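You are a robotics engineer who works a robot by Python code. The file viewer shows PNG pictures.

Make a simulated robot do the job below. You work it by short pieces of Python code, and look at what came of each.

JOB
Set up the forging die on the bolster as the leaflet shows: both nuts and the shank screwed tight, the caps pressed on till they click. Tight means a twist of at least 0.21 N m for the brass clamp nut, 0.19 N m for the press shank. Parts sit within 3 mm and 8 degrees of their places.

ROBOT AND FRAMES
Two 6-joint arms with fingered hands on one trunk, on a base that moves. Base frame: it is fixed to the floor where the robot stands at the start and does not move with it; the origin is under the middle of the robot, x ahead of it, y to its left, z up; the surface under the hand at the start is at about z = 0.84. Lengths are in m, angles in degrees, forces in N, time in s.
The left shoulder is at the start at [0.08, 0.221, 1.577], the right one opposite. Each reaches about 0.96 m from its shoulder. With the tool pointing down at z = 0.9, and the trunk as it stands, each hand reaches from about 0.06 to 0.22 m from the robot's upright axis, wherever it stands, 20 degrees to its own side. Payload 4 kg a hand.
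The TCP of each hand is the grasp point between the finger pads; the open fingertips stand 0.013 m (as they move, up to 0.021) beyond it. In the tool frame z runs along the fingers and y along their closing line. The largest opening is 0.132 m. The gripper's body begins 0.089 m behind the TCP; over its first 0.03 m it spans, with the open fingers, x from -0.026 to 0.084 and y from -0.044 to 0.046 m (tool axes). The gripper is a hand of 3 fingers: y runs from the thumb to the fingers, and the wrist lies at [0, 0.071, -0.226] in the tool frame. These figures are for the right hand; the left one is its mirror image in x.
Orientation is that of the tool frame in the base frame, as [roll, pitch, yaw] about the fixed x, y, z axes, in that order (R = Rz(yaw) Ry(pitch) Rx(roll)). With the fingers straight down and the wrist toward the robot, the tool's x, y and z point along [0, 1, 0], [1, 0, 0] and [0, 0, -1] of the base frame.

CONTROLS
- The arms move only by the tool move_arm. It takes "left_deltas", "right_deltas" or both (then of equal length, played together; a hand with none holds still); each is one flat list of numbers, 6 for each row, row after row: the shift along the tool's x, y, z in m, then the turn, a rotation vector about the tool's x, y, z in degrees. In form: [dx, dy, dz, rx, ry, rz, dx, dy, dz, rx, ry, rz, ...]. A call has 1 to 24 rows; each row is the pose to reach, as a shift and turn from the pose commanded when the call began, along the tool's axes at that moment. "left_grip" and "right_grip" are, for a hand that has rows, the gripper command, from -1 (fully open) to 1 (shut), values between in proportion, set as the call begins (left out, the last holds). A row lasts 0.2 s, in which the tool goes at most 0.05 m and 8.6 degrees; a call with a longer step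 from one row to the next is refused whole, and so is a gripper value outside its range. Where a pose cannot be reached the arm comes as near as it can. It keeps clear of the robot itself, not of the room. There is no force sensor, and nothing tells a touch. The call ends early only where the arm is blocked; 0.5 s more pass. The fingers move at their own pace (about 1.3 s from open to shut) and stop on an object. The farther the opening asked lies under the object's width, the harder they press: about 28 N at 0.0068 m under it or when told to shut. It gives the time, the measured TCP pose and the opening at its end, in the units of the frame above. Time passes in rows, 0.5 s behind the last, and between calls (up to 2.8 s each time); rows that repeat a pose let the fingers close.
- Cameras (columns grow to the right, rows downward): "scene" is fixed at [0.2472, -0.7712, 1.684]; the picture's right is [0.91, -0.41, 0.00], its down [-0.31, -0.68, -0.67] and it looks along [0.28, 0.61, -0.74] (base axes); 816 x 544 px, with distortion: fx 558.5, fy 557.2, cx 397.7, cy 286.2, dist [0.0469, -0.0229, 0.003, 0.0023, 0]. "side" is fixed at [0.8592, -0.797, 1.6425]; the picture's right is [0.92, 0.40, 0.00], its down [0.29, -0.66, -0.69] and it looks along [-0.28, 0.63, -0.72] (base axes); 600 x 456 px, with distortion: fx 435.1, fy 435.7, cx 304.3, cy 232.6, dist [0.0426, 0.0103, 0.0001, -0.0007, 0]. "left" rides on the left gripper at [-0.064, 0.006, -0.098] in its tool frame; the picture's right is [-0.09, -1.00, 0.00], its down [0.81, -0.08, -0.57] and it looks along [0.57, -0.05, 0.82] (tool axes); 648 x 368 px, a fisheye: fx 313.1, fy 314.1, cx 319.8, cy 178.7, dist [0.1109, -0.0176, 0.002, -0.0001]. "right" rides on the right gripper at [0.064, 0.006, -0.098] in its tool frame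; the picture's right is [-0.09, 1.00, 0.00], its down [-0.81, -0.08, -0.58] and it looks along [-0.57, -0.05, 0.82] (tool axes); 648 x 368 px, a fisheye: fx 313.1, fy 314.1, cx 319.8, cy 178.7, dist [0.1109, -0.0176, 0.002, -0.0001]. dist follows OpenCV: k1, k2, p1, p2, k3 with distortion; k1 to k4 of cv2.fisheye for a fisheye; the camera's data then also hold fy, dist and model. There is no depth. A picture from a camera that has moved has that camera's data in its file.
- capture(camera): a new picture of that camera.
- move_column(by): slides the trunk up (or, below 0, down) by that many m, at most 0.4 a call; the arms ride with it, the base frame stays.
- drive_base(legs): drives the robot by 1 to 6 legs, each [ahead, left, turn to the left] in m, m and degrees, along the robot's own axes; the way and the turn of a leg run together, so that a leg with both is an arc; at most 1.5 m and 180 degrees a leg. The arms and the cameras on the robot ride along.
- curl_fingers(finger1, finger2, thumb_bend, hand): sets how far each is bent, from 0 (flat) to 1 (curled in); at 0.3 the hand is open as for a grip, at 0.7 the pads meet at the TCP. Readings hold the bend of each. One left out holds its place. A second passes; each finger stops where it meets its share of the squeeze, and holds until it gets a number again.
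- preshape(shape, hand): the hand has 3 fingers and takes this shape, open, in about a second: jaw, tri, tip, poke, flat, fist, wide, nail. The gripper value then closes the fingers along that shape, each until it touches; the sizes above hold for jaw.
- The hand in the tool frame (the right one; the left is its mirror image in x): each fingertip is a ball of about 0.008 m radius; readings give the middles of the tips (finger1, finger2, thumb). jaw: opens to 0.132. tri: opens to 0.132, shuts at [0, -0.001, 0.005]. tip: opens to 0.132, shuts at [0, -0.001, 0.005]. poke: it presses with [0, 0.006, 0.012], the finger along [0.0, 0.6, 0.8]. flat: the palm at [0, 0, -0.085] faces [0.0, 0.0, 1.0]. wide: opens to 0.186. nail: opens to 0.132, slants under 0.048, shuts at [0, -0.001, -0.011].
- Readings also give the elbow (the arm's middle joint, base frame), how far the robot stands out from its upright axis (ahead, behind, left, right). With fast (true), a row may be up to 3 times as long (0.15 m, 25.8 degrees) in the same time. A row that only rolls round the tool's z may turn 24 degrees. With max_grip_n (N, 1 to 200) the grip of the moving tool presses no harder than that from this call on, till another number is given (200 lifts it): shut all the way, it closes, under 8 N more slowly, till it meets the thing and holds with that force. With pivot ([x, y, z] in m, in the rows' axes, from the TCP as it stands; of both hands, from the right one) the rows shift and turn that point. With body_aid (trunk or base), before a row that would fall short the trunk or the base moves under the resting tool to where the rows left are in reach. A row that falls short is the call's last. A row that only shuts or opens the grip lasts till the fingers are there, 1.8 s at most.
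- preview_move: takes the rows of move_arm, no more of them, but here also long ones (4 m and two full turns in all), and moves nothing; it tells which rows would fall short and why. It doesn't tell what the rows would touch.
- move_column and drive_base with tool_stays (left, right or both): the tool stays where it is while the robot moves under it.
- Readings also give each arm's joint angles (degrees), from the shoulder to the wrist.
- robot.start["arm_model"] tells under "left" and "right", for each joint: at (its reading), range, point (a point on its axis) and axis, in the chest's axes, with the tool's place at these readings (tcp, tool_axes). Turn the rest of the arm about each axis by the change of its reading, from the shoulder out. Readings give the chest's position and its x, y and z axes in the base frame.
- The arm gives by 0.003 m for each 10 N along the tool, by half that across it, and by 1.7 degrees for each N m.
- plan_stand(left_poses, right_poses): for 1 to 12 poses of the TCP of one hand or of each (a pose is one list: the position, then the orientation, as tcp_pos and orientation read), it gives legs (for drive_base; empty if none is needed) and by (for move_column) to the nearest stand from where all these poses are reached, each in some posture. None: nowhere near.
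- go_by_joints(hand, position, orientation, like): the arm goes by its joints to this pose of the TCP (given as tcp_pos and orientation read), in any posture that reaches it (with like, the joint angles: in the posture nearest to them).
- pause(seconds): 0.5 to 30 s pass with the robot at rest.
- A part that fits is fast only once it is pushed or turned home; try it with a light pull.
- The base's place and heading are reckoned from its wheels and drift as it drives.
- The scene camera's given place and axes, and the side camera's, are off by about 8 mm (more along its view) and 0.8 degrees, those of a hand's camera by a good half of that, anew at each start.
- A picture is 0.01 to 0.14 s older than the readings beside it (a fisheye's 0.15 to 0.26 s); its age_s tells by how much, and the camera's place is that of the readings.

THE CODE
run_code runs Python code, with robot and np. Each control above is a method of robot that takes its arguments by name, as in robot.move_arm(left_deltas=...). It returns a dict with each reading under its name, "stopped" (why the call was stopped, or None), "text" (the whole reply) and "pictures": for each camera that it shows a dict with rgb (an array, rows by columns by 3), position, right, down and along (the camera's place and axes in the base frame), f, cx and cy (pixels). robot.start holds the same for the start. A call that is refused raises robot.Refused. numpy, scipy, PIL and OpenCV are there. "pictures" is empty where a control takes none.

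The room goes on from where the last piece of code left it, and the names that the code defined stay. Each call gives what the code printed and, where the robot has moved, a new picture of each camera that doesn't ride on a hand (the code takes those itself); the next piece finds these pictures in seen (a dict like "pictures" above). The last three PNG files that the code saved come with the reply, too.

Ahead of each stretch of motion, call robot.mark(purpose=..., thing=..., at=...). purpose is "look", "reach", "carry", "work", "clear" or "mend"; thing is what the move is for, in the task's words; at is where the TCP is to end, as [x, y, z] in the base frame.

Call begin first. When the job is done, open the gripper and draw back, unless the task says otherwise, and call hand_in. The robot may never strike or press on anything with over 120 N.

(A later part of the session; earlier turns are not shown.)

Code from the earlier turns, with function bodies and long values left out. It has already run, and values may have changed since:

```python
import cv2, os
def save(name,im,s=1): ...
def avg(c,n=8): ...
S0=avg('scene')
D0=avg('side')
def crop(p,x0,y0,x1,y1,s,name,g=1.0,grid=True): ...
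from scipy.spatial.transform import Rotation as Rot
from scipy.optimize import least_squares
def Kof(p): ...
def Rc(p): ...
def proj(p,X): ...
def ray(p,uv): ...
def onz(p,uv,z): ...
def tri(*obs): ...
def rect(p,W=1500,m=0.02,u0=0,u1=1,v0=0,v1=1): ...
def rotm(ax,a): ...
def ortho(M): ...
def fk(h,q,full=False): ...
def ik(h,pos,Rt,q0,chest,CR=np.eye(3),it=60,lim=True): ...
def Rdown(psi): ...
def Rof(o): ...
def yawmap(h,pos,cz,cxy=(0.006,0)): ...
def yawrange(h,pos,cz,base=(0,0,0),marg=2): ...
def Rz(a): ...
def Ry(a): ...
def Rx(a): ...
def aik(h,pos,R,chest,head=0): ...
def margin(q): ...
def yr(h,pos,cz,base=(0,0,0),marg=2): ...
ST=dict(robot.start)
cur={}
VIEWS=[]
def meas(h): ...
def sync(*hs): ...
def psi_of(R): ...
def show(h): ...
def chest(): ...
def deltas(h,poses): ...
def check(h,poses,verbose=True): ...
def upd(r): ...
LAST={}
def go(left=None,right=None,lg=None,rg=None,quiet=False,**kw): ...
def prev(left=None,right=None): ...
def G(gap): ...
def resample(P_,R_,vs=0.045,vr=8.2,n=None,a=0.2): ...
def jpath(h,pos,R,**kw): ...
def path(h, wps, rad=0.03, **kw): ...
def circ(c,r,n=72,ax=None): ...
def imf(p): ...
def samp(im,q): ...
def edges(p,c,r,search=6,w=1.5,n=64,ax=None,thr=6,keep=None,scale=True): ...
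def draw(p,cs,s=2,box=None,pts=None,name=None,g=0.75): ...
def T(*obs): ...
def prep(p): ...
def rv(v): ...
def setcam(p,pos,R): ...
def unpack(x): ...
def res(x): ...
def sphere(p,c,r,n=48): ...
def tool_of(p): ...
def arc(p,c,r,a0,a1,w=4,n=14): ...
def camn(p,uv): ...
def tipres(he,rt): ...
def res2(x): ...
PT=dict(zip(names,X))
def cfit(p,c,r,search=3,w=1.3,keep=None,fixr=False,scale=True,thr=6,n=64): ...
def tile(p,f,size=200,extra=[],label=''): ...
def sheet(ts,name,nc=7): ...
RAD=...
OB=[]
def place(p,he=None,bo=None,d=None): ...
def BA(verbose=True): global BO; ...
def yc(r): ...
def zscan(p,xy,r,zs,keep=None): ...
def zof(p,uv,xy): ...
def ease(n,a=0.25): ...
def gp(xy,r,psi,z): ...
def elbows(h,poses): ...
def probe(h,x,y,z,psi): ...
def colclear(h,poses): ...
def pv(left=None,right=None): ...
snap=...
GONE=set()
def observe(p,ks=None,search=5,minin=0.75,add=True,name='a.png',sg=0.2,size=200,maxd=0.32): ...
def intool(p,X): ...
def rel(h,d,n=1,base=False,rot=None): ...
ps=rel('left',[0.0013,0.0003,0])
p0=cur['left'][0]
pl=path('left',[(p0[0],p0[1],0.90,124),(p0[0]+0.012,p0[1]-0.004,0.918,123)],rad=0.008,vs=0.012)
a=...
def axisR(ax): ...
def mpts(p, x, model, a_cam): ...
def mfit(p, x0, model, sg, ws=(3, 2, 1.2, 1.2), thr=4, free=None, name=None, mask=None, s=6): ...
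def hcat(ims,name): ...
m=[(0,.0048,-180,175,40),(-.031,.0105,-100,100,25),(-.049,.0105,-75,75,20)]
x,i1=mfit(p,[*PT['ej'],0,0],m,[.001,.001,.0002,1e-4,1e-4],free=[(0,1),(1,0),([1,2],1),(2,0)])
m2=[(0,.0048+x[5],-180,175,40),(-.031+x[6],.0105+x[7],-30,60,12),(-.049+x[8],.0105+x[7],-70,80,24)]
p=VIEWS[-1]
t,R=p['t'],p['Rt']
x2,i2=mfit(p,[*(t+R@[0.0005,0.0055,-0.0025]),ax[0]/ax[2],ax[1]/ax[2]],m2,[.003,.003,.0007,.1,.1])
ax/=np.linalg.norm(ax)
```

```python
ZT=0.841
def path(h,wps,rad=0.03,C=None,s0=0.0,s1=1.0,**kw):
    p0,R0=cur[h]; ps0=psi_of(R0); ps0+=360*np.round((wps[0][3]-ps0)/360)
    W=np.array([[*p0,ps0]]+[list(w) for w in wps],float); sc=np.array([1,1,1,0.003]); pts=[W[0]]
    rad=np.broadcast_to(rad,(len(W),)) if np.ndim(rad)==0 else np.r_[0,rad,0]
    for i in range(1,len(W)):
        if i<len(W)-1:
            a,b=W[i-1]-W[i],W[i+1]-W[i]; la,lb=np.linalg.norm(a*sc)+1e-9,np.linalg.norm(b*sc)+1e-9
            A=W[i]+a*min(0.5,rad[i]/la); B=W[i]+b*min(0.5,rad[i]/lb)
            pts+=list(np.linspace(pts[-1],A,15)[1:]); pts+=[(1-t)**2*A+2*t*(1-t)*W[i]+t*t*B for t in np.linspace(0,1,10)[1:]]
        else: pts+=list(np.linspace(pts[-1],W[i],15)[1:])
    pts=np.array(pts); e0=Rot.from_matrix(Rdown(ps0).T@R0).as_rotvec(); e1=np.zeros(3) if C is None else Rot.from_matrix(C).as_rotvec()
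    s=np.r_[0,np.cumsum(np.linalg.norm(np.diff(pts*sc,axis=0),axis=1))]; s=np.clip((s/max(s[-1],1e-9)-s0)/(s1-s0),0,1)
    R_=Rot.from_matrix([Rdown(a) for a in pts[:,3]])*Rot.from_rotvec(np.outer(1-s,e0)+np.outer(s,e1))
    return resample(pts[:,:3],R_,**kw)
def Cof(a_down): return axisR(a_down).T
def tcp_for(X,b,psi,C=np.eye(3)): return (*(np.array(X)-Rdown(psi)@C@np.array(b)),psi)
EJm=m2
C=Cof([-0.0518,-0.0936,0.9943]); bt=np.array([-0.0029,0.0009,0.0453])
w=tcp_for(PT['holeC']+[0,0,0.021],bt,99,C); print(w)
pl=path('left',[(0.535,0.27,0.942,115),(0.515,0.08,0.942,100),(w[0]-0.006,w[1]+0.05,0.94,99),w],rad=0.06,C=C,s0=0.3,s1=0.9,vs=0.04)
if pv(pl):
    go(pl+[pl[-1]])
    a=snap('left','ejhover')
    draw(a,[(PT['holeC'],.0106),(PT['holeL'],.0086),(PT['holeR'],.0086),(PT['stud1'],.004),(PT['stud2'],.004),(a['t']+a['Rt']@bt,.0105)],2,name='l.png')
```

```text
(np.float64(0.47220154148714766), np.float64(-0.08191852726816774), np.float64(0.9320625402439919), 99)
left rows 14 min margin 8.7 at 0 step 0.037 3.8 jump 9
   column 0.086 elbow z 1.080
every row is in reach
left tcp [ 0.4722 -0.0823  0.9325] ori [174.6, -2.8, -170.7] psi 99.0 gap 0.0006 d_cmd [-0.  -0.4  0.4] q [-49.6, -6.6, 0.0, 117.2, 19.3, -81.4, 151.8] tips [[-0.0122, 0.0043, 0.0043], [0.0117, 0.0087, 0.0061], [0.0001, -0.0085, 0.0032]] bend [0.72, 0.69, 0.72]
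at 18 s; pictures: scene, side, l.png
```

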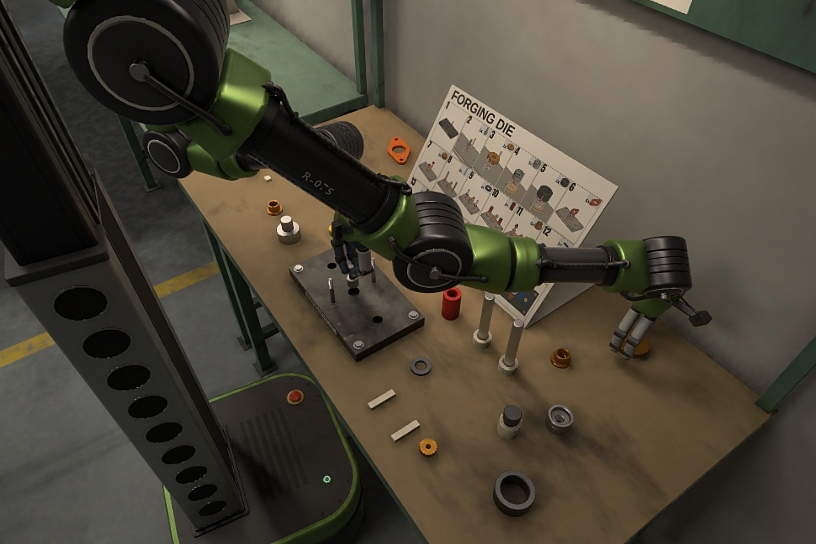

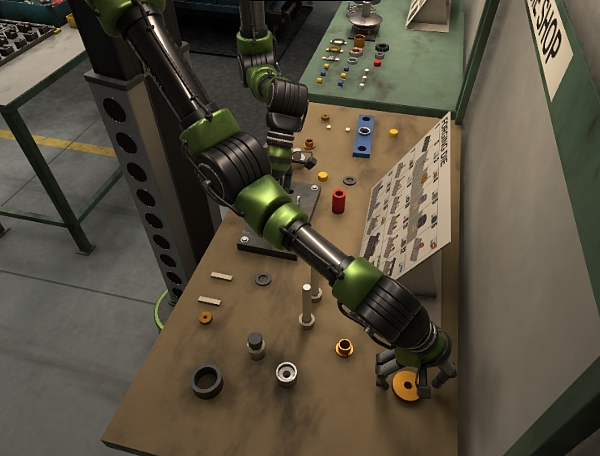

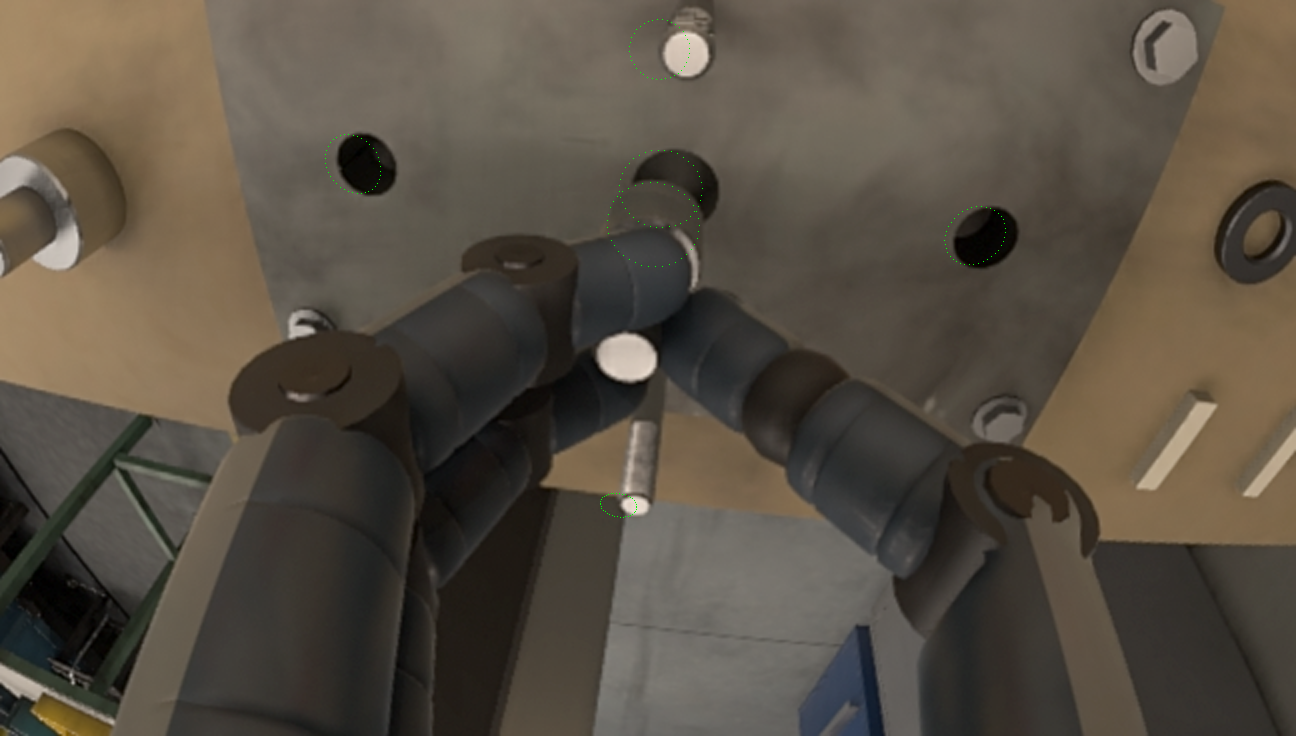

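```python
RAD.update(stud1=.003,stud2=.003,b1=.0095,b2=.0095)
a['sg']=[.002]*3+[.002]*3; a['d']=np.array([0.0003,0.0036,0,0,0,0]); place(a)
o=observe(a,['holeL','holeR','stud1','stud2','washR'],search=5)
BA(3)
x,i1=mfit(a,[*PT['holeC'],0,0],[(0,.011,-110,70,40)],[.003,.003,1e-5,1e-5,1e-5],free=[(0,1)])
print(x[:3]-PT['holeC'])
t,R=a['t'],a['Rt']
x2,i2=mfit(a,[*(t+R@[-0.0003,0.0056,-0.0044]),0,0],EJm,[.003,.003,.0007,.1,.1])
ax=np.array([x2[3],x2[4],1]);ax/=np.linalg.norm(ax)
print(intool(a,x2[:3]),R.T@ax,intool(a,x2[:3]-0.05*ax),'bottom-hole',x2[:3]-0.05*ax-x[:3])
hcat([i1,i2],'b.png')
for k in ['holeL','holeC','holeR','stud1','stud2']: print(k,PT[k])
```

```text
holeL off [ 1.06 -0.59] dia 18.18 inl 1.00
  holeR off [0.78 0.38] dia 18.40 inl 1.00
  stud1 off [1.55 0.1 ] dia 5.98 inl 1.00
  stud2 off [0.67 0.01] dia 5.94 inl 1.00
rms 0.5204257047841914 HE [ 7.54  2.59 10.93 -0.05 -0.5   0.46] [-4.04  2.06 -1.36  0.04 -0.38  0.16] sd [0.37 0.23 0.46 0.07 0.09 0.06 0.31 0.25 0.49 0.07 0.06 0.07]
8 l ejpre [ 0.49 -0.5  -0.36 -0.02  0.07  0.01] rms 0.4 []
9 r diskpre [-0.21  1.28  0.44  0.01  0.   -0.  ] rms 0.2 []
12 l ejhover [-0.24  3.51  0.81  0.03  0.    0.01] rms 0.0 []
fit c [ 0.4719 -0.0769  0.8659] tilt deg [0. 0.] free mm [0.31] n 40/40 rms 0.14 sd [0.13 0.06 0.01 0.   0.  ]
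[-0.0001 -0.      0.    ]
fit c [ 0.4717 -0.0729  0.9386] tilt deg [-0.53  0.69] free mm [] n 65/76 rms 0.26 sd [0.24 0.04 0.31 0.18 0.13]
[-0.0008  0.0058 -0.0049] [ 0.0556  0.1073 -0.9927] [-0.0036  0.0004  0.0447] bottom-hole [0.0003 0.0034 0.0227]
holeL [0.458  0.0069 0.8658]
holeC [ 0.4719 -0.0769  0.8659]
holeR [ 0.4856 -0.1609  0.866 ]
stud1 [ 0.4266 -0.0843  0.9302]
stud2 [ 0.5172 -0.0695  0.9301]
at 18 s; pictures: a.png, b.png
```

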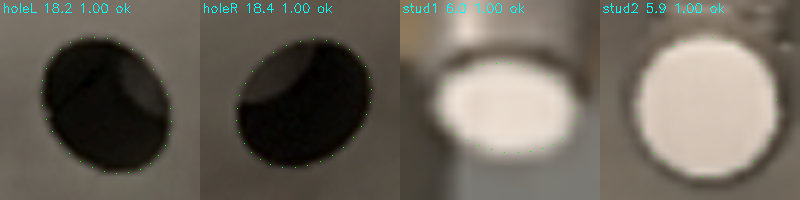

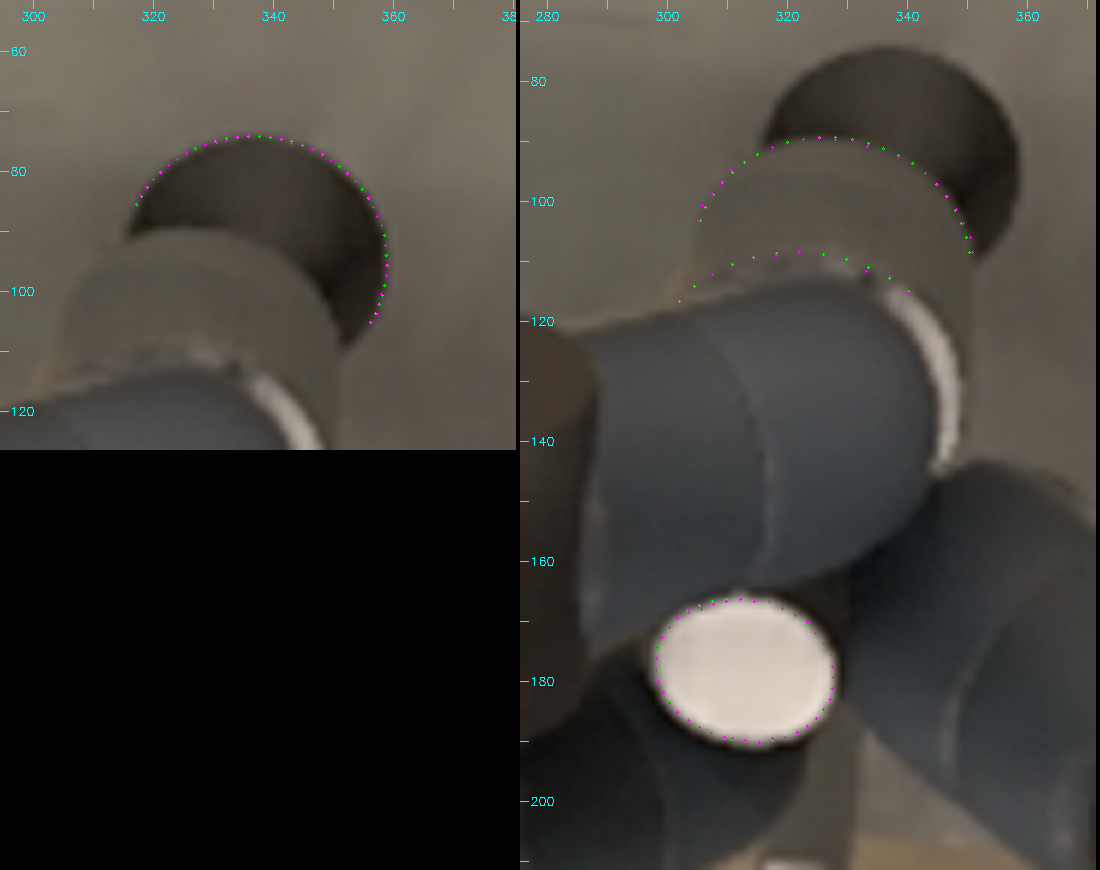

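```python
b=snap('left','ejhover2'); b['d']=a['d'].copy(); place(b)
o=observe(b,['holeL','holeR','stud1','stud2'],search=6,add=False,name=None)
print(b['pos0'],a['pos0'],b['age_s'])
print(np.array([p for p,R in pl])[-5:])
print(LAST['r']['text'])
```

```text
holeL off [ 0.01 -0.01] dia 18.29 inl 1.00
  holeR off [-0.   -0.01] dia 18.49 inl 1.00
  stud1 off [0. 0.] dia 6.04 inl 1.00
  stud2 off [0. 0.] dia 5.99 inl 1.00
[ 0.5409 -0.0735  1.0276] [ 0.5409 -0.0735  1.0276] 0.254
[[ 0.4808 -0.0001  0.9404]
 [ 0.4707 -0.0344  0.9385]
 [ 0.4696 -0.0604  0.9355]
 [ 0.4715 -0.0762  0.933 ]
 [ 0.4722 -0.0819  0.9321]]
clock: 18.5
left_tcp_pos: [0.4722, -0.0823, 0.9325]
left_orientation: [174.6, -2.8, -170.7]
left_finger_gap: 0.0006
left_shape: jaw
left_bend: [0.72, 0.69, 0.72]
left_fingertips: [[-0.0122, 0.0043, 0.0043], [0.0117, 0.0087, 0.0061], [0.0001, -0.0085, 0.0032]]
left_joint angles: [-49.6, -6.6, 0.0, 117.2, 19.3, -81.4, 151.8]
left_elbow: [0.2567, 0.2237, 1.0826]
right_tcp_pos: [0.8866, -0.391, 0.87]
right_orientation: [-180.0, 0.1, -69.9]
right_finger_gap: 0.0767
right_shape: jaw
right_bend: [0.47, 0.47, 0.46]
right_fingertips: [[0.0112, 0.0463, 0.0054], [-0.0123, 0.0465, 0.0051], [0.0008, -0.0491, 0.0032]]
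right_joint angles: [19.0, 36.9, 0.0, 45.9, 30.2, -53.6, 129.1]
right_elbow: [0.503, -0.3042, 1.1761]
left joints allow a turn about the tool's z of: [60.0, -20.0]
trunk travel left (down, up): [-0.709, 0.131]
robot x, y, heading: [0.1827, -0.0, -0.0]
stands out: [0.782, 0.29, 0.32, 0.479]
chest position: [0.184, -0.0031, 1.4561]
chest axes: [[1.0, -0.0006, -0.0024], [0.0006, 1.0, 0.001], [0.0024, -0.001, 1.0]]
at 18 s; pictures: none, as the robot has not moved
```

```python
VIEWS.pop()
RAD.update(holeL=.00915,holeR=.00915,holeC=.0113)
def line(h,d,v=0.008,base=True,hold=1,rot=None):
    p,R=cur[h]; d=np.array(d,float); w=d if base else R@d; n=max(1,int(np.ceil(np.linalg.norm(w)/v*1.25)))
    ss=ease(n,0.3) if n>2 else np.arange(1,n+1)/n
    ps=[(p+w*s,R if rot is None else rv(np.radians(rot)*s)@R) for s in ss]; return ps+[ps[-1]]*hold
def resect(p,ks,search=6,name='a.png',prior=None):
    p['sg']=[.002]*3+[.002]*3
    if prior is not None: p['d']=np.array(prior,float).copy(); place(p)
    o=observe(p,ks,search=search,name=name); BA(False)
    print('view',p['id'],'d',np.round(p['d']*np.array([1000]*3+[57.3]*3),2),'true-cmd',np.round((p['t']-p['cmd'][0])*1000,2)); return o
go(line('left',[-0.0003,-0.0034,-0.0187]))
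a=snap('left','ejhover2')
resect(a,['holeL','holeR','stud1','stud2'],search=8,prior=[0,0.002,0,0,0,0])
t,R=a['t'],a['Rt']
x2,i2=mfit(a,[*(t+R@[-0.0006,0.0057,-0.0046]),0,0],EJm,[.003,.003,.0007,.1,.1],ws=(1.5,1.2,1.2))
ax=np.array([x2[3],x2[4],1]);ax/=np.linalg.norm(ax)
print(intool(a,x2[:3]),R.T@ax,intool(a,x2[:3]-0.05*ax),'bottom-hole',x2[:3]-0.05*ax-PT['holeC'])
save('b.png',i2)
```

```text
left tcp [ 0.472  -0.0853  0.9138] ori [174.7, -2.8, -170.6] psi 99.1 gap 0.0006 d_cmd [0.1 0.  0.4] q [-49.9, -7.0, 0.0, 114.3, 19.4, -78.2, 151.0] tips [[-0.0122, 0.0043, 0.0043], [0.0117, 0.0087, 0.0061], [0.0001, -0.0085, 0.0032]] bend [0.72, 0.69, 0.72]
  holeL off [-0.3   2.83] dia 18.43 inl 1.00
  holeR off [0.06 2.1 ] dia 18.57 inl 1.00
  stud1 off [-0.73  2.18] dia 6.06 inl 1.00
  stud2 off [0.01 2.38] dia 6.04 inl 1.00
rms 0.5159204087204817 HE [ 7.55  2.6  10.94 -0.05 -0.51  0.47] [-4.04  2.05 -1.36  0.04 -0.38  0.16] sd [0.37 0.23 0.46 0.07 0.09 0.06 0.31 0.25 0.49 0.07 0.06 0.07]
view 13 d [-0.14 -0.36 -0.53 -0.05  0.   -0.03] true-cmd [0.   0.28 0.55]
fit c [ 0.4722 -0.0796  0.9194] tilt deg [-0.62  0.66] free mm [] n 65/76 rms 0.32 sd [0.24 0.04 0.31 0.19 0.15]
[-0.0009  0.0058 -0.0051] [ 0.0569  0.105  -0.9928] [-0.0038  0.0005  0.0446] bottom-hole [ 0.0008 -0.0033  0.0035]
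at 20 s; pictures: scene, side, a.png, b.png
```

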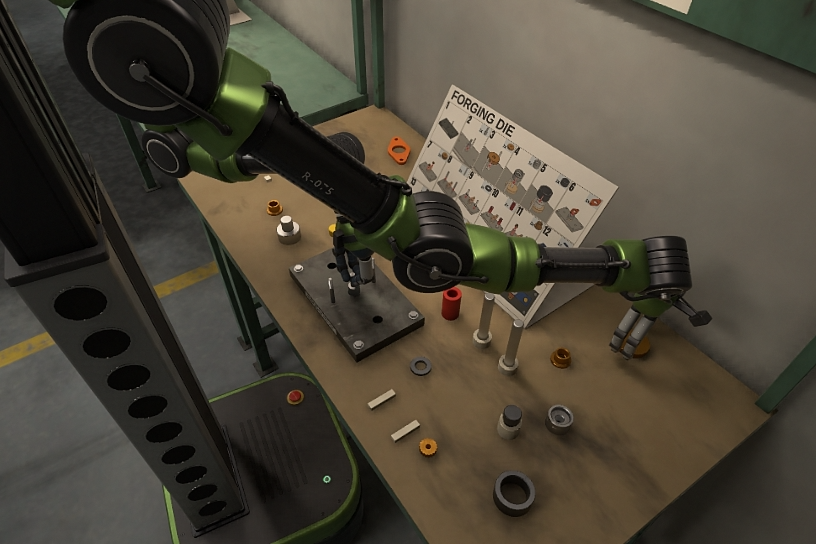

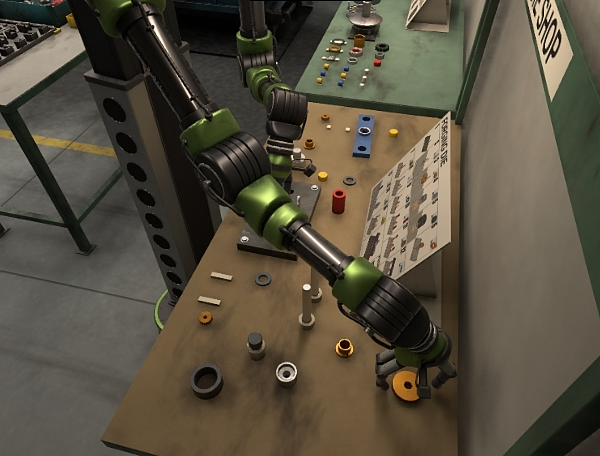

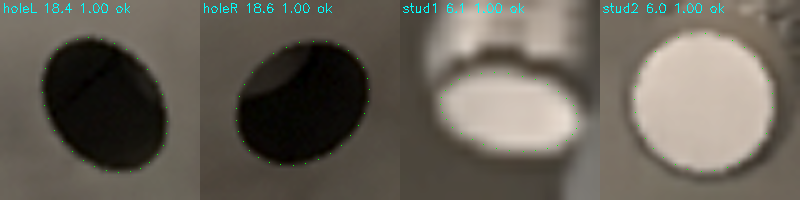

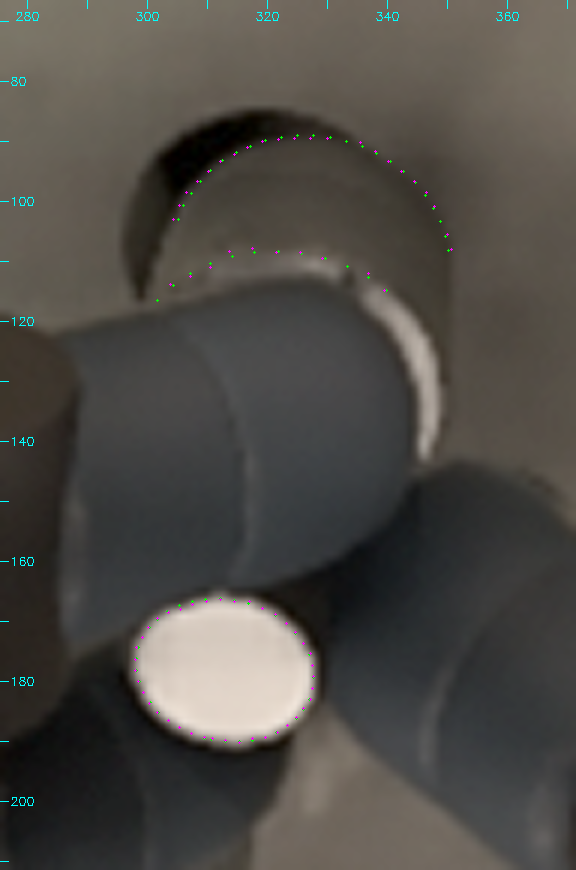

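```python
VIEWS[12]['sg']=[.003,.01,.003,.003,.003,.003]
OB.append((12,'holeC',proj(VIEWS[12],(PT['holeL']+PT['holeR'])/2)[0],0.2))
BA(False)
print([PT[k] for k in ['holeL','holeC','holeR','stud1','stud2']])
CEN=lambda:np.r_[np.mean([PT[k][:2] for k in ['holeL','holeR','stud1','stud2']],0),PT['holeL'][2]]
bt=np.array([-0.0035,0.0005,0.045])
e=a['t']+a['Rt']@bt-CEN(); print(e)
ps=line('left',[-e[0],-e[1],0],v=0.004,hold=1)
c0=cur['left']; cur['left']=ps[-1]; ps+=line('left',[0,0,-e[2]-0.012],v=0.004); cur['left']=c0
go(ps)
a=snap('left','ejin')
resect(a,['holeL','holeR','stud1','stud2'],search=4)
t,R=a['t'],a['Rt']
x2,i2=mfit(a,[*(t+R@[-0.0006,0.0057,-0.0046]),0,0],EJm[:2],[.003,.003,.0007,.03,.03],ws=(3,1.2,1.2))
print(intool(a,x2[:3]),x2[:3]-CEN())
draw(a,[(CEN(),.0113)],6,(220,70,420,230),name='l.png')
```

```text
rms 0.5115498791685691 HE [ 7.55  2.6  10.92 -0.04 -0.51  0.47] [-4.05  2.06 -1.37  0.04 -0.39  0.16] sd [0.37 0.23 0.46 0.07 0.09 0.06 0.31 0.25 0.49 0.07 0.06 0.07]
[array([0.458 , 0.0071, 0.8659]), array([ 0.4719, -0.0768,  0.866 ]), array([ 0.4857, -0.1608,  0.866 ]), array([ 0.4266, -0.0842,  0.9302]), array([ 0.5172, -0.0693,  0.9302])]
[ 0.0006 -0.0033  0.0032]
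left tcp [ 0.4711 -0.0819  0.8985] ori [174.7, -2.8, -170.6] psi 99.1 gap 0.0006 d_cmd [-0.2  0.1  0.3] q [-49.7, -7.8, 0.0, 112.5, 19.7, -75.8, 149.9] tips [[-0.0122, 0.0043, 0.0043], [0.0117, 0.0087, 0.0061], [-0.0002, -0.0068, 0.0026]] bend [0.72, 0.69, 0.72]
  holeL off [-0.7  -0.73] dia 18.30 inl 1.00
  holeR off [-0.67 -0.02] dia 18.41 inl 1.00
  stud1 off [ 0.23 -0.34] dia 5.92 inl 0.97
  stud2 off [-0.75 -0.41] dia 5.91 inl 1.00
rms 0.5074395382700073 HE [ 7.54  2.6  10.9  -0.04 -0.51  0.48] [-4.04  2.06 -1.38  0.04 -0.38  0.16] sd [0.36 0.23 0.46 0.07 0.09 0.06 0.31 0.25 0.49 0.07 0.06 0.06]
view 14 d [ 0.85  0.4   0.48 -0.01 -0.01 -0.03] true-cmd [-0.4   0.57  0.99]
fit c [ 0.4711 -0.076   0.9046] tilt deg [-1.01 -0.24] free mm [] n 47/52 rms 0.20 sd [0.23 0.04 0.3  0.27 0.35]
[-0.0008  0.0058 -0.0049] [-0.0007  0.0008  0.0387]
at 22 s; pictures: scene, side, a.png, l.png
```

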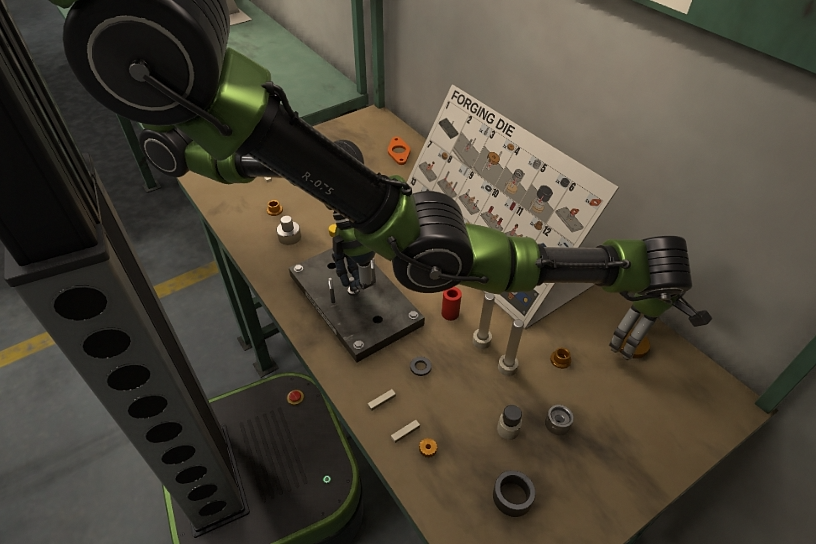

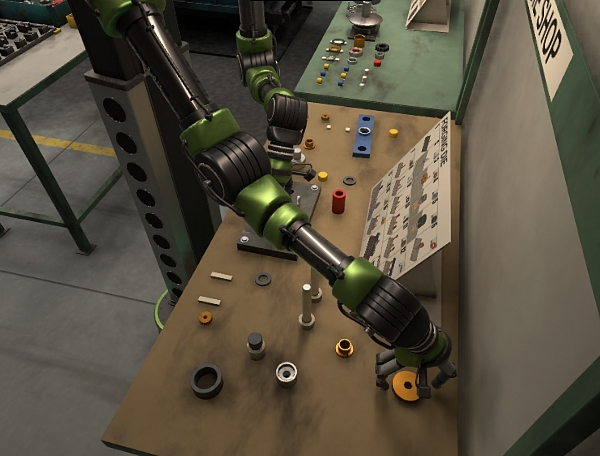

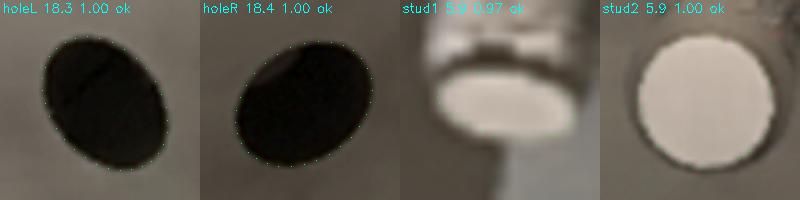

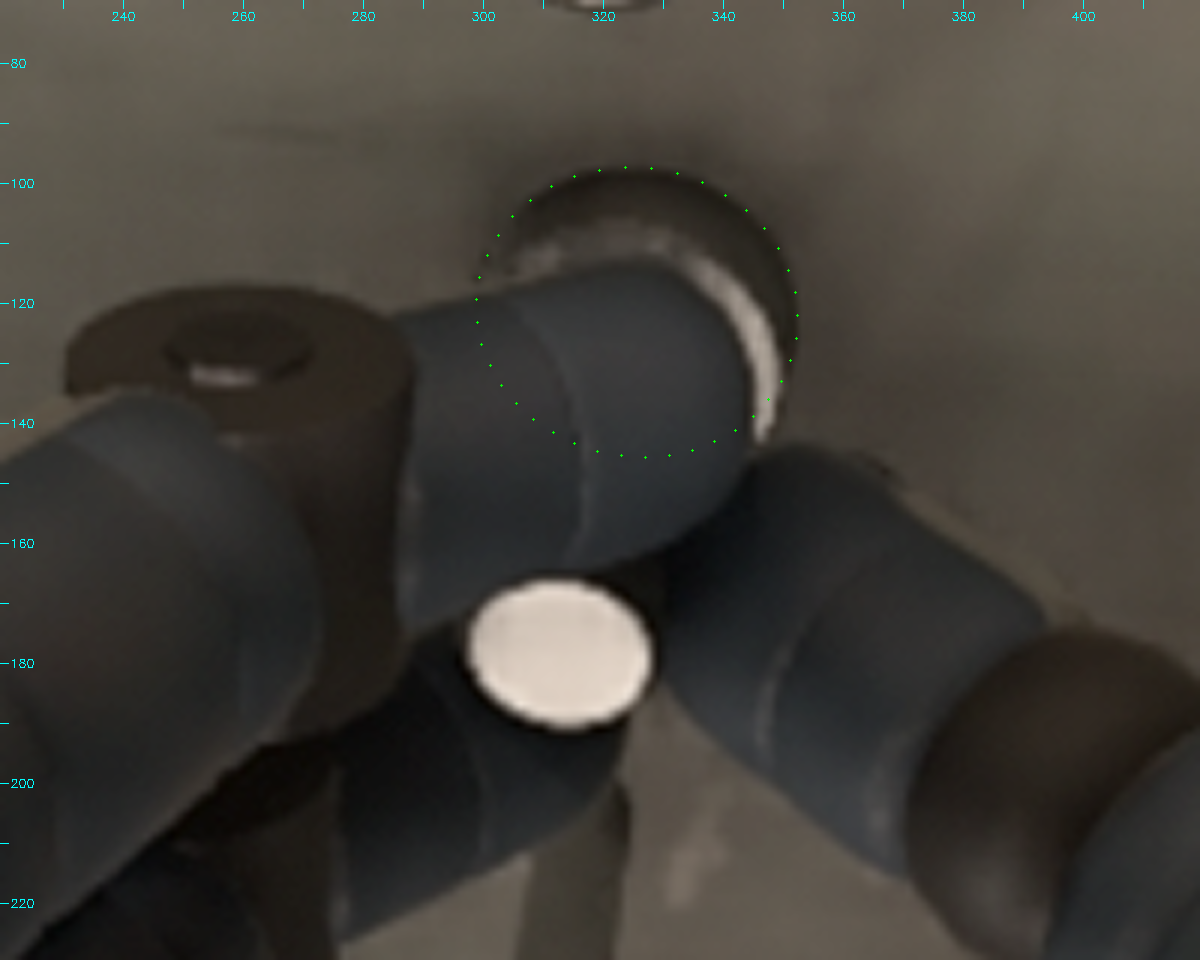

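```python
go(line('left',[0.0002,-0.0003,-0.0078],v=0.004,hold=0))
robot.mark(purpose="clear",thing="ejector pin",at=[0.47,-0.08,0.95])
go(rel('left',[0,0,0])*3,lg=G(0.04))
a=snap('left','ejrel')
resect(a,['holeL','holeR','stud1','stud2'],search=4)
x2,i2=mfit(a,[*(CEN()+[0,0,0.03]),0,0],[EJm[0],(EJm[1][0],EJm[1][1],-100,100,24)],[.003,.003,.003,.03,.03],ws=(4,2,1.2,1.2))
print(x2[:3]-CEN())
draw(a,[(CEN(),.0113),(x2[:3],.0048)],6,(220,70,420,230),name='l.png')
p=VIEWS[0]; h1=onz(p,np.array((807,261))/2-.25,0.8475); h2=onz(p,np.array((735,376))/2-.25,0.8475); print(h1,h2,np.linalg.norm(h1-h2),np.degrees(np.arctan2(*(h2-h1)[1::-1])),PT['orC'])
for k,(u,v) in dict(BR=((525.5,327),(349.5,312)),TR=((618,187),(451,241)),TL=((452,84.5),(449,112))).items(): print(k,tri((S0,u),(D0,v))[0])
print(np.degrees(np.arctan2(*(PT['holeL']-PT['holeR'])[1::-1])),np.degrees(np.arctan2(*(PT['stud2']-PT['stud1'])[1::-1])),np.linalg.norm(PT['holeL']-PT['holeR']),np.linalg.norm(PT['stud2']-PT['stud1']))
```

```text
left tcp [ 0.472  -0.0827  0.8907] ori [174.8, -2.8, -170.6] psi 99.1 gap 0.0006 d_cmd [ 0.5 -0.4  0.3] q [-49.6, -7.8, 0.0, 111.4, 19.9, -74.7, 149.4] tips [[-0.0122, 0.0043, 0.0043], [0.0117, 0.0087, 0.0061], [-0.0002, -0.0068, 0.0026]] bend [0.72, 0.69, 0.72]
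left tcp [ 0.4711 -0.0824  0.8905] ori [174.7, -2.8, -170.6] psi 99.1 gap 0.0408 d_cmd [-0.4 -0.1  0.1] q [-49.7, -7.9, 0.0, 111.3, 19.8, -74.5, 149.5] tips [[-0.0118, 0.0285, 0.0051], [0.0119, 0.0274, 0.0049], [0.0006, -0.0283, 0.0044]] bend [0.58, 0.58, 0.58]
  holeL off [-0.56 -0.27] dia 18.49 inl 1.00
  holeR off [-0.32 -0.96] dia 18.59 inl 1.00
  stud1 off [-1.21 -0.76] dia 6.02 inl 1.00
  stud2 off [-0.37 -0.57] dia 6.03 inl 1.00
rms 0.502779441847324 HE [ 7.53  2.61 10.9  -0.04 -0.51  0.48] [-4.04  2.06 -1.39  0.04 -0.39  0.16] sd [0.36 0.23 0.45 0.07 0.09 0.06 0.31 0.25 0.49 0.07 0.06 0.06]
view 15 d [ 0.19  0.57 -0.42 -0.01  0.01 -0.03] true-cmd [-0.42  0.34 -0.4 ]
fit c [ 0.4726 -0.0772  0.897 ] tilt deg [ 0.72 -0.02] free mm [] n 64/64 rms 0.16 sd [0.23 0.04 0.3  0.24 0.13]
[ 0.0008 -0.0003  0.0311]
[0.7522 0.3001 0.8475] [0.779  0.3887 0.8475] 0.09258950911516581 73.18099164524608 [0.7656 0.3446 0.8476]
BR [ 0.7333 -0.2825  0.8483]
TR [ 0.881  -0.252   1.1044]
TL [0.7996 0.1574 1.1043]
99.37217225635979 9.325032107732719 0.17012511325896632 0.09197492637913766
at 24 s; pictures: scene, side, a.png, l.png
```

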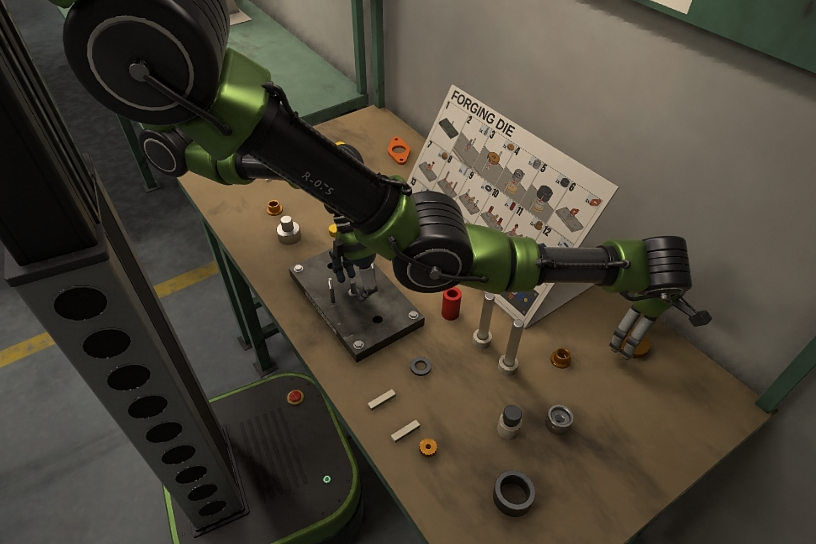

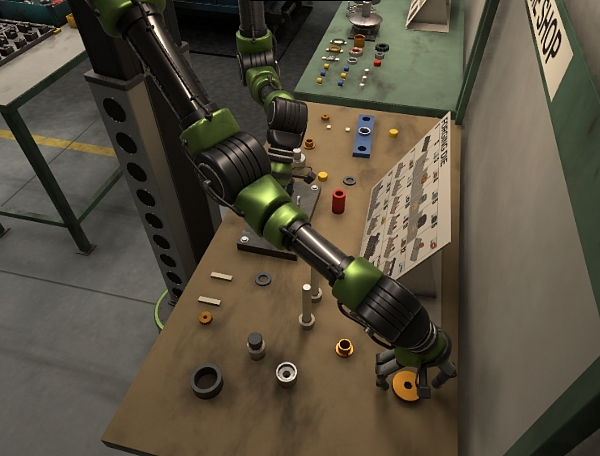

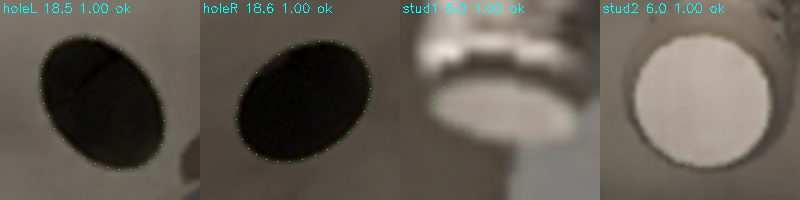

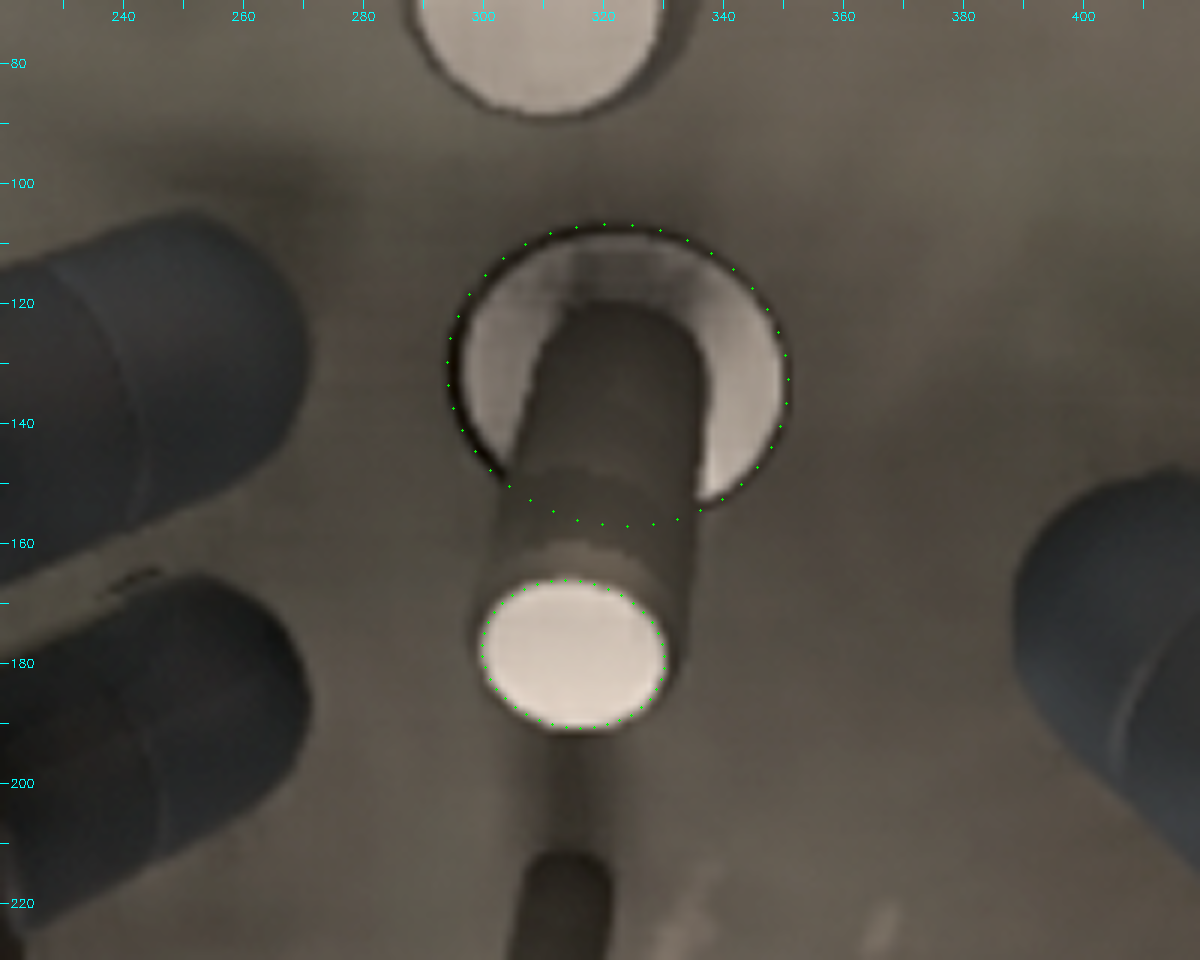

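```python
PT['ejtop']=x2[:3].copy(); GONE.add('holeC')
b=VIEWS[9]; print(b['t']-b['cmd'][0],intool(b,PT['disk']),cur['right'][0])
p0=cur['left'][0]
pl=path('left',[(p0[0],p0[1],0.955,99),(0.50,0.10,0.96,105),(0.66,0.30,0.95,150),(0.764,0.345,0.93,163.2),(0.764,0.345,0.90,163.2)],rad=[0.03,0.08,0.08,0.02],vs=0.048,a=0.12)
g=gp(PT['disk'],0.029,200,0.8542)
pr=path('right',[(g[0],g[1],0.864,200),g],vs=0.005)
if pv(pl,pr):
    robot.mark(purpose="reach",thing="brass pad (right hand); the left hand draws back toward the clamp plate",at=[float(x) for x in g[:3]])
    go(pl+[pl[-1]],pr,lg=G(0.045))
    a=snap('left','orpre');b=snap('right','diskpre2')
    draw(a,[(PT['orC'],.0182)],2,name='l.png'); draw(b,[(PT['disk'],.0286),(PT['disk'],.007)],2,name='r.png')
    f=cfit(b,PT['disk'],0.0286,search=6);print(f['r'],intool(b,f['c']),b['t']-b['cmd'][0])
```

```text
[-0.0003  0.0006  0.0002] [0.001  0.0005 0.0219] [ 0.8871 -0.3913  0.872 ]
left rows 15 min margin 15.9 at 4 step 0.047 8.0 jump 10
   column 0.132 elbow z 1.080
right rows 5 min margin 35.1 at 4 step 0.004 0.0 jump 2
   column 0.424 elbow z 1.188
every row is in reach
left tcp [0.7636 0.3453 0.8994] ori [179.9, -0.1, -106.7] psi 163.3 gap 0.045 d_cmd [-0.4  0.3 -0.6] q [18.8, 11.9, 0.0, 89.3, 23.8, -68.7, 142.2] tips [[-0.0121, 0.0295, 0.0049], [0.0122, 0.03, 0.0052], [0.0005, -0.0315, 0.0035]] bend [0.56, 0.56, 0.56]
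right tcp [ 0.8874 -0.3898  0.8558] ori [179.7, 0.1, -69.9] psi 200.1 gap 0.0775 d_cmd [0.2 1.8 1.6] q [19.0, 38.5, 0.0, 40.1, 31.8, -50.2, 126.5] tips [[0.0116, 0.0477, 0.005], [-0.0117, 0.0469, 0.0042], [0.0008, -0.0491, 0.0032]] bend [0.46, 0.47, 0.46]
0.029799446533756074 [-0.0016  0.0008  0.0052] [0.0002 0.0015 0.0013]
at 28 s; pictures: scene, side, l.png, r.png
```

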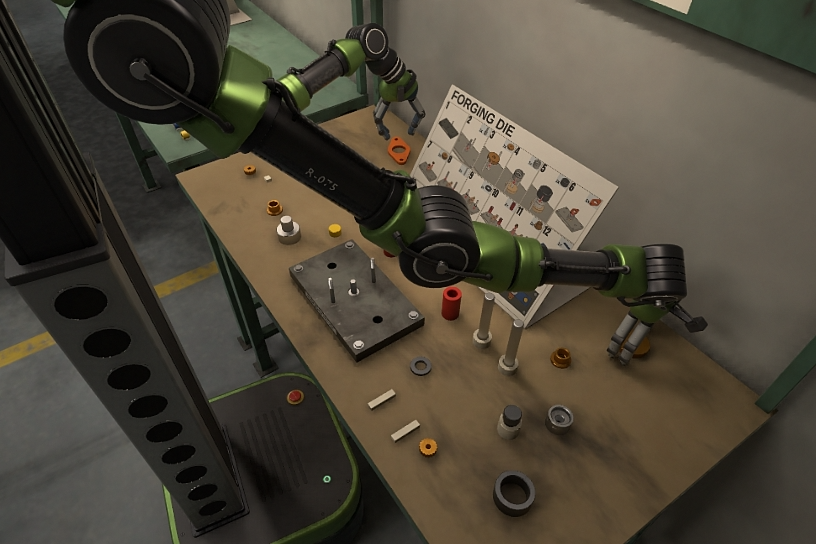

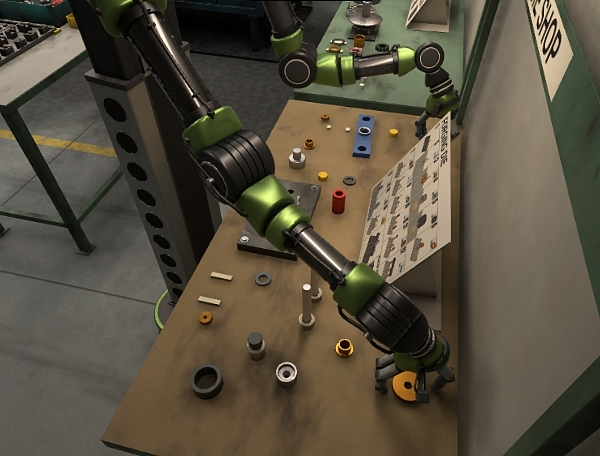

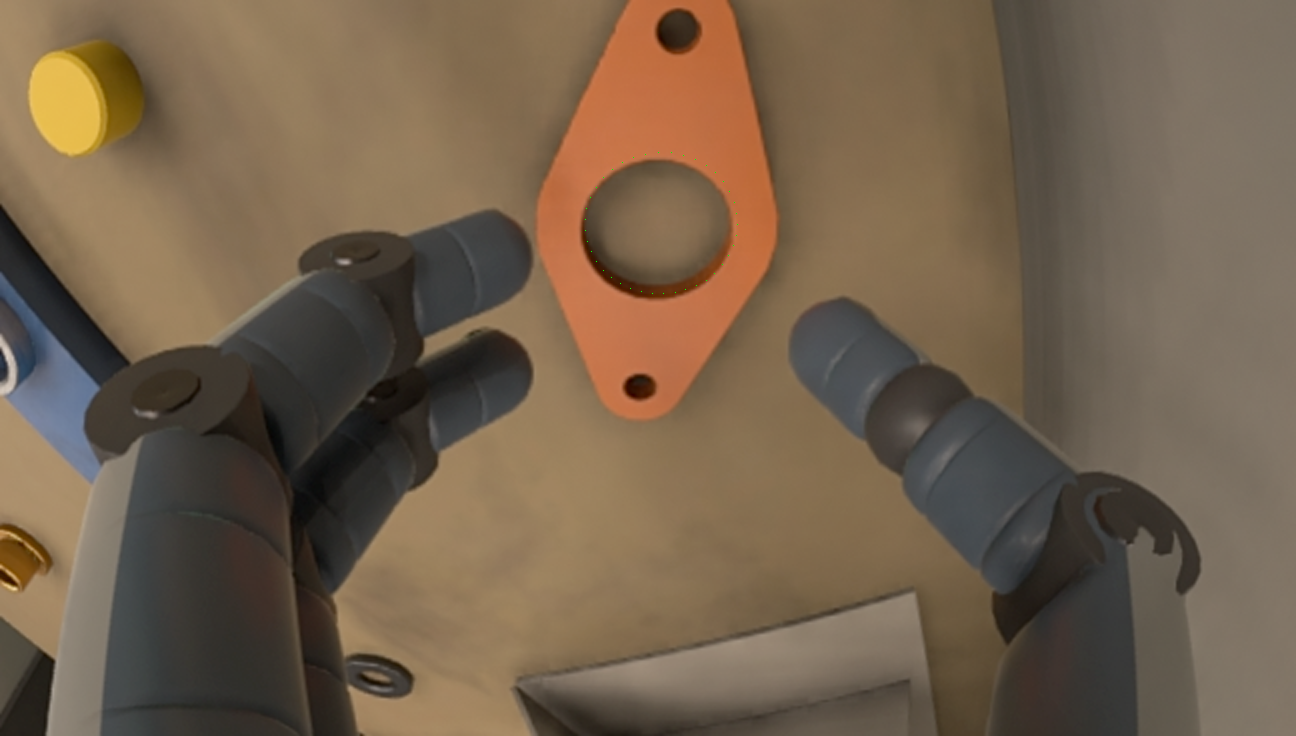

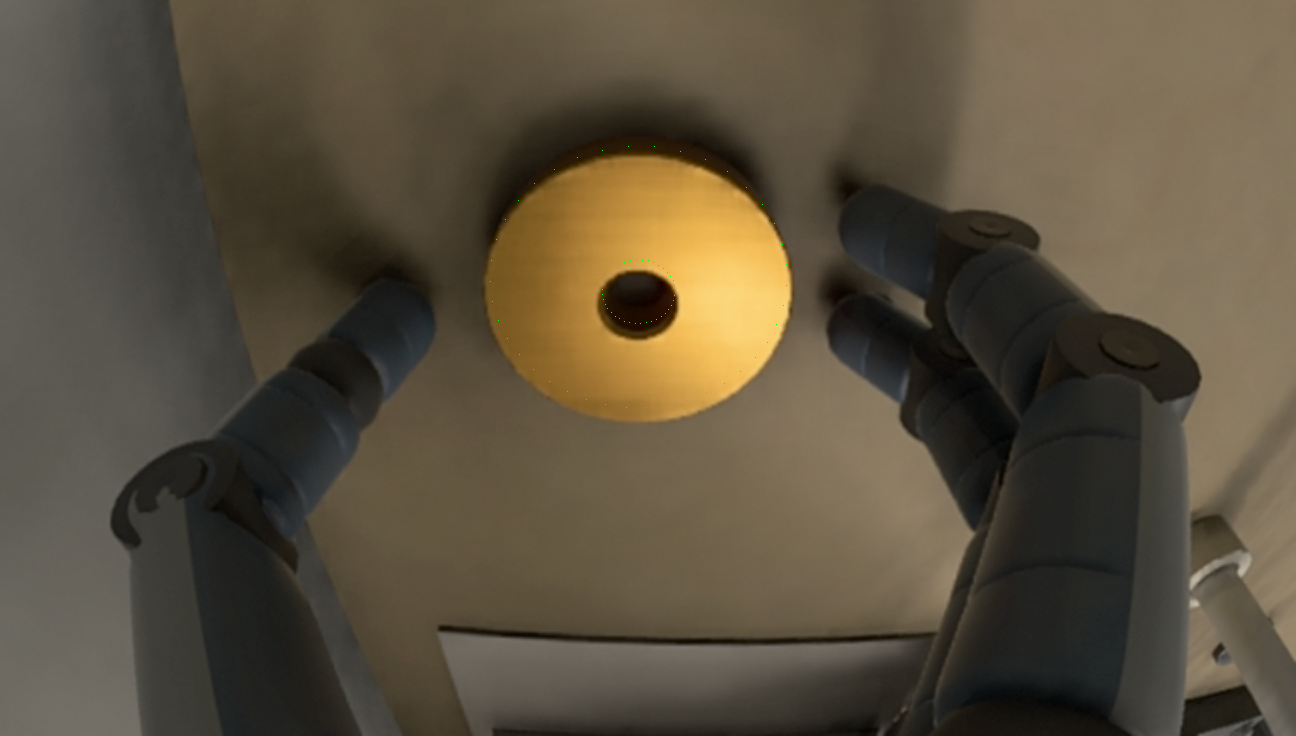

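```python
VIEWS[9]['sg']=[.001,.001,.005,.002,.002,.002]; VIEWS[8]['sg']=[.0007,.0007,.003,.002,.002,.002]; VIEWS[16]['sg']=[.001,.001,.003,.002,.002,.002]
OB.append((b['id'],'disk',f['uv'],0.2)); BA(3); print(PT['disk'],intool(b,PT['disk']),cfit(b,PT['disk'],0.0286)['r'],cfit(VIEWS[9],PT['disk'],0.0286)['r'],VIEWS[9]['d'])
robot.mark(purpose="reach",thing="brass pad",at=[float(x) for x in cur['right'][0]])
go(right=rel('right',[0.0005,0,-0.0016])*5,rg=1,max_grip_n=16)
b=snap('right','diskgrip'); t,R=b['t'],b['Rt']
DKm=[(0,.0286,-65,65,30),(0,.0286,115,245,30),(0,.0072,-180,175,30)]
x,i1=mfit(b,[*(t+R@[0,0.0005,0.002]),0,0],DKm,[.003,.003,.004,.02,.02],ws=(5,2,1.2,1.2),free=[(2,1)],name='a.png'); print(intool(b,x[:3]))
```

```text
rms 0.48496856137983274 HE [ 7.46  2.64 10.83 -0.03 -0.49  0.45] [-4.1   2.14 -1.22  0.1  -0.39  0.13] sd [0.37 0.23 0.46 0.07 0.09 0.06 0.31 0.25 0.49 0.07 0.06 0.06]
14 l ejin [ 1.02  0.71  0.81 -0.   -0.01 -0.02] rms 0.1 []
15 l ejrel [ 0.36  0.92 -0.11 -0.    0.01 -0.02] rms 0.0 []
17 r diskpre2 [-0.04 -0.61 -0.31 -0.   -0.    0.  ] rms 0.1 []
[ 0.8864 -0.3908  0.8522] [-0.0003  0.001   0.0029] 0.029113664102963878 0.029503697261871773 [-0.0001  0.0004  0.0064  0.      0.     -0.    ]
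right tcp [ 0.8876 -0.3902  0.8563] ori [179.8, 0.0, -69.9] psi 200.1 gap 0.0513 d_cmd [0.2 1.9 0.5] q [19.0, 38.4, 0.0, 40.4, 31.8, -50.2, 126.5] tips [[0.0117, 0.0355, 0.006], [-0.011, 0.0351, 0.0048], [0.0001, -0.034, 0.0044]] bend [0.54, 0.54, 0.55]
fit c [ 0.8859 -0.3921  0.8543] tilt deg [0.27 0.48] free mm [0.36] n 88/90 rms 0.16 sd [0.04 0.1  0.21 0.22 0.27]
[0.0006 0.0011 0.0013]
at 30 s; pictures: scene, side, a.png
```

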